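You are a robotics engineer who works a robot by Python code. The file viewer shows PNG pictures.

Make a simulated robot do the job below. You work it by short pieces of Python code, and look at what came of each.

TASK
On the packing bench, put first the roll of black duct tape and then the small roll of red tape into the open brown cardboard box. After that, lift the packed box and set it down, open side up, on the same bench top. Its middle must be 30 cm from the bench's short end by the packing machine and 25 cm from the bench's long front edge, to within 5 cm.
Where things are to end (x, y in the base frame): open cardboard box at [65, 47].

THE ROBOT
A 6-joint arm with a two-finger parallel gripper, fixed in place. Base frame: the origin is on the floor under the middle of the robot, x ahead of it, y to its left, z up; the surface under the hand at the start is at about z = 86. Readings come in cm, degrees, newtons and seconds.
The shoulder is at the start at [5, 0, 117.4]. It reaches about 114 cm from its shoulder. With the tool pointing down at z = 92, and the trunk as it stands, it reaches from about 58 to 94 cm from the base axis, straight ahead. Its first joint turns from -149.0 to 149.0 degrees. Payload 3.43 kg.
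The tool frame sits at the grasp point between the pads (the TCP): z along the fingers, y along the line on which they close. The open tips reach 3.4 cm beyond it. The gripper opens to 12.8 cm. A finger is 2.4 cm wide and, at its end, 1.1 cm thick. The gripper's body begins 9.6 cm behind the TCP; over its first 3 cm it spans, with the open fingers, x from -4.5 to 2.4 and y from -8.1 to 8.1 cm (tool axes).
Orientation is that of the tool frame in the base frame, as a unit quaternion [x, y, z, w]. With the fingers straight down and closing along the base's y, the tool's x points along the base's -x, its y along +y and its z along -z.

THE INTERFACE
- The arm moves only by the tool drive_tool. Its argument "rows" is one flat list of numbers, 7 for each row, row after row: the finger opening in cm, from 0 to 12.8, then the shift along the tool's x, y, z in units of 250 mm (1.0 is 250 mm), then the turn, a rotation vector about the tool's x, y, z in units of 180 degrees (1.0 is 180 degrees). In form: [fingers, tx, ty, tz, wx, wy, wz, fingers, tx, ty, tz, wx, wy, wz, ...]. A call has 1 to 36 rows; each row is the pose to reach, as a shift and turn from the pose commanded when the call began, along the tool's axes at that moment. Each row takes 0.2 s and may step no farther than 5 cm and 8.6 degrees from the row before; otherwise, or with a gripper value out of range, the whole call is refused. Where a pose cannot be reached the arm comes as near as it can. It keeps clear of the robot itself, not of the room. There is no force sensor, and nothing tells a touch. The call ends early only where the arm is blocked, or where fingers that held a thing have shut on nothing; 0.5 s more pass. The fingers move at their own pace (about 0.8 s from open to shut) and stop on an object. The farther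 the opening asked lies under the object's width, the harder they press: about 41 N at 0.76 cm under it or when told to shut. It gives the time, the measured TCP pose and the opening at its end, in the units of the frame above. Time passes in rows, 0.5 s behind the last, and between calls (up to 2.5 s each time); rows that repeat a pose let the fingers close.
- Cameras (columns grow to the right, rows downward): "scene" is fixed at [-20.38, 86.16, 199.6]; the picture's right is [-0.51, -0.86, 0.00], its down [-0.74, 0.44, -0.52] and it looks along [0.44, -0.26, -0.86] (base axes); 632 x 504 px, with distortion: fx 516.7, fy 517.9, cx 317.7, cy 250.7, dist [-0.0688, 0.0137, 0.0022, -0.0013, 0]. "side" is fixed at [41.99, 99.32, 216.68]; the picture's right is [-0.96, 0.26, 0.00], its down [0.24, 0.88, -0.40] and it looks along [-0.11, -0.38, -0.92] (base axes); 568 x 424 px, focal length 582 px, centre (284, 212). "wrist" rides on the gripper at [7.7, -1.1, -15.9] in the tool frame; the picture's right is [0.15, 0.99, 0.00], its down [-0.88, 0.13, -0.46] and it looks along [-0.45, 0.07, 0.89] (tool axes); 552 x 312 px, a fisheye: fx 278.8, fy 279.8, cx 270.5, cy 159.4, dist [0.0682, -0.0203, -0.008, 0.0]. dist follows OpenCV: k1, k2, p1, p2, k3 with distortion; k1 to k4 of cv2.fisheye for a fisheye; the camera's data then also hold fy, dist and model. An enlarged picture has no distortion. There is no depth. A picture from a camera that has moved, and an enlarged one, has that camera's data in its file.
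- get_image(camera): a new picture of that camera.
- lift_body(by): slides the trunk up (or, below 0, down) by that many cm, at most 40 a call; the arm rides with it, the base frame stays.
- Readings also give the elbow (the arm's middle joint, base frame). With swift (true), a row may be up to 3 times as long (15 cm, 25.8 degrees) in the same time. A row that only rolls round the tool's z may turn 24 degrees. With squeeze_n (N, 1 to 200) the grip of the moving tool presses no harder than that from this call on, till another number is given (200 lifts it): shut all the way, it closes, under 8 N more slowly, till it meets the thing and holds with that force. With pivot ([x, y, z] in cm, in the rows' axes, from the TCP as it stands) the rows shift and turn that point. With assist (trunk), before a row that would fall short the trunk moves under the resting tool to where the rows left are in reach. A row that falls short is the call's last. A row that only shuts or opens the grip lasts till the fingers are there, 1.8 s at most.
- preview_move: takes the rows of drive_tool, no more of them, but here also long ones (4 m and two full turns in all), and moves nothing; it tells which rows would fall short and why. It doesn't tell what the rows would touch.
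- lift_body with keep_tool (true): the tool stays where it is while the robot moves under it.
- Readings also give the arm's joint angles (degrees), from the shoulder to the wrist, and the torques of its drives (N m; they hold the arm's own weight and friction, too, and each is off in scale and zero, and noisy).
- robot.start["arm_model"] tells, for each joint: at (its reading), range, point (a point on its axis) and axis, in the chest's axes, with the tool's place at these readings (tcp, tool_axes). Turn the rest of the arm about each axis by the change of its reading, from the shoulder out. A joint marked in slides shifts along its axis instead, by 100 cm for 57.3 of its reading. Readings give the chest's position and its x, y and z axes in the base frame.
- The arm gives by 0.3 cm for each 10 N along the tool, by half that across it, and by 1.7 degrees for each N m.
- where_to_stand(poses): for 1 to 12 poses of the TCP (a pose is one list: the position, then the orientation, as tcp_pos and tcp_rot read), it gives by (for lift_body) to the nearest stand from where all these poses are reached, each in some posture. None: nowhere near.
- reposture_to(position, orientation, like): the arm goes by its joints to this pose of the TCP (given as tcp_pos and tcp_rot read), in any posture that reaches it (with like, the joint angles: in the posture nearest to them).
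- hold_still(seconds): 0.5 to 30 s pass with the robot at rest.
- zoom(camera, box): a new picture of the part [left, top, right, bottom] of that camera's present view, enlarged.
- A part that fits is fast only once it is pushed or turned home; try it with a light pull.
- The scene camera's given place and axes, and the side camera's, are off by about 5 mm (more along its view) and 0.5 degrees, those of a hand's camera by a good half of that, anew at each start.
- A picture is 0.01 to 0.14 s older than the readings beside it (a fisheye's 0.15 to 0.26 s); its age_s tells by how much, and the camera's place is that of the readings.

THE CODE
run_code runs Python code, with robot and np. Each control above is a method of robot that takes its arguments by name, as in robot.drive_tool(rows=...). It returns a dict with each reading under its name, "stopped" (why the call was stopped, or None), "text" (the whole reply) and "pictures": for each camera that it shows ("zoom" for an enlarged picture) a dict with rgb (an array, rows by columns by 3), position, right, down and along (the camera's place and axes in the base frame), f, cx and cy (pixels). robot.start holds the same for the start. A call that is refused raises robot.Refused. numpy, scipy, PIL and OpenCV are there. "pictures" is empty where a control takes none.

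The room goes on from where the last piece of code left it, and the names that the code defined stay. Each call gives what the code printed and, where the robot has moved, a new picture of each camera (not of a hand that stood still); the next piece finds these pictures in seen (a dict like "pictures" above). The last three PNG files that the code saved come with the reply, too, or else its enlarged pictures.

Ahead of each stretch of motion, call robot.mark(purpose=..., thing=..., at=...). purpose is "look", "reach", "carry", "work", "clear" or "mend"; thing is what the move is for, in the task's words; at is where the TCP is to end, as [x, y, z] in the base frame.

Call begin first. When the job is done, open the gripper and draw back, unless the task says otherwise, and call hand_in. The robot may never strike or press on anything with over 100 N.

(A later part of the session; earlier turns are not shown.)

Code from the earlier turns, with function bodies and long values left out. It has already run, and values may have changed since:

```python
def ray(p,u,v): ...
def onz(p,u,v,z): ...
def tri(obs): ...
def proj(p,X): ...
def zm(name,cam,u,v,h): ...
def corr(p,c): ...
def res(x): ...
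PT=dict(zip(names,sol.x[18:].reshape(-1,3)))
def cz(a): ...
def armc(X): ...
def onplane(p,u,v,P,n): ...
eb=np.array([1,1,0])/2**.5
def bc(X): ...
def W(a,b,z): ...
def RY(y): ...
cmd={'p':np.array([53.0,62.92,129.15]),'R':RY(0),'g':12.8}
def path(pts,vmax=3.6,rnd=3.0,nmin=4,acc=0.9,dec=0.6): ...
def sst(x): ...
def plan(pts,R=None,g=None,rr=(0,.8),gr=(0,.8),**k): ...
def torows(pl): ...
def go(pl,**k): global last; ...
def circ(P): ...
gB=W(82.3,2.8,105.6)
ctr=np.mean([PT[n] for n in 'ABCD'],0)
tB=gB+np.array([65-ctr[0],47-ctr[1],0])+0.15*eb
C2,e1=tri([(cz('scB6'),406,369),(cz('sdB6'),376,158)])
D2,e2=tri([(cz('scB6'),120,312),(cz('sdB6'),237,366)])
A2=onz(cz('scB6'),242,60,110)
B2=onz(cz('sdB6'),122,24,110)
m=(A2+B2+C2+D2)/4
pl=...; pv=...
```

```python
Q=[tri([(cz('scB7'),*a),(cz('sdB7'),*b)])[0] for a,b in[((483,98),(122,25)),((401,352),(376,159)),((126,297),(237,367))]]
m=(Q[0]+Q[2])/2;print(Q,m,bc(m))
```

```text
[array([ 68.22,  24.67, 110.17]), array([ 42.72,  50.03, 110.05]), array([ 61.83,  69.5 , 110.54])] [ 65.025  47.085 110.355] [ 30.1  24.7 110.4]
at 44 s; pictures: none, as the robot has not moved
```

Request:
hand_in()

```text
Handed in.
```

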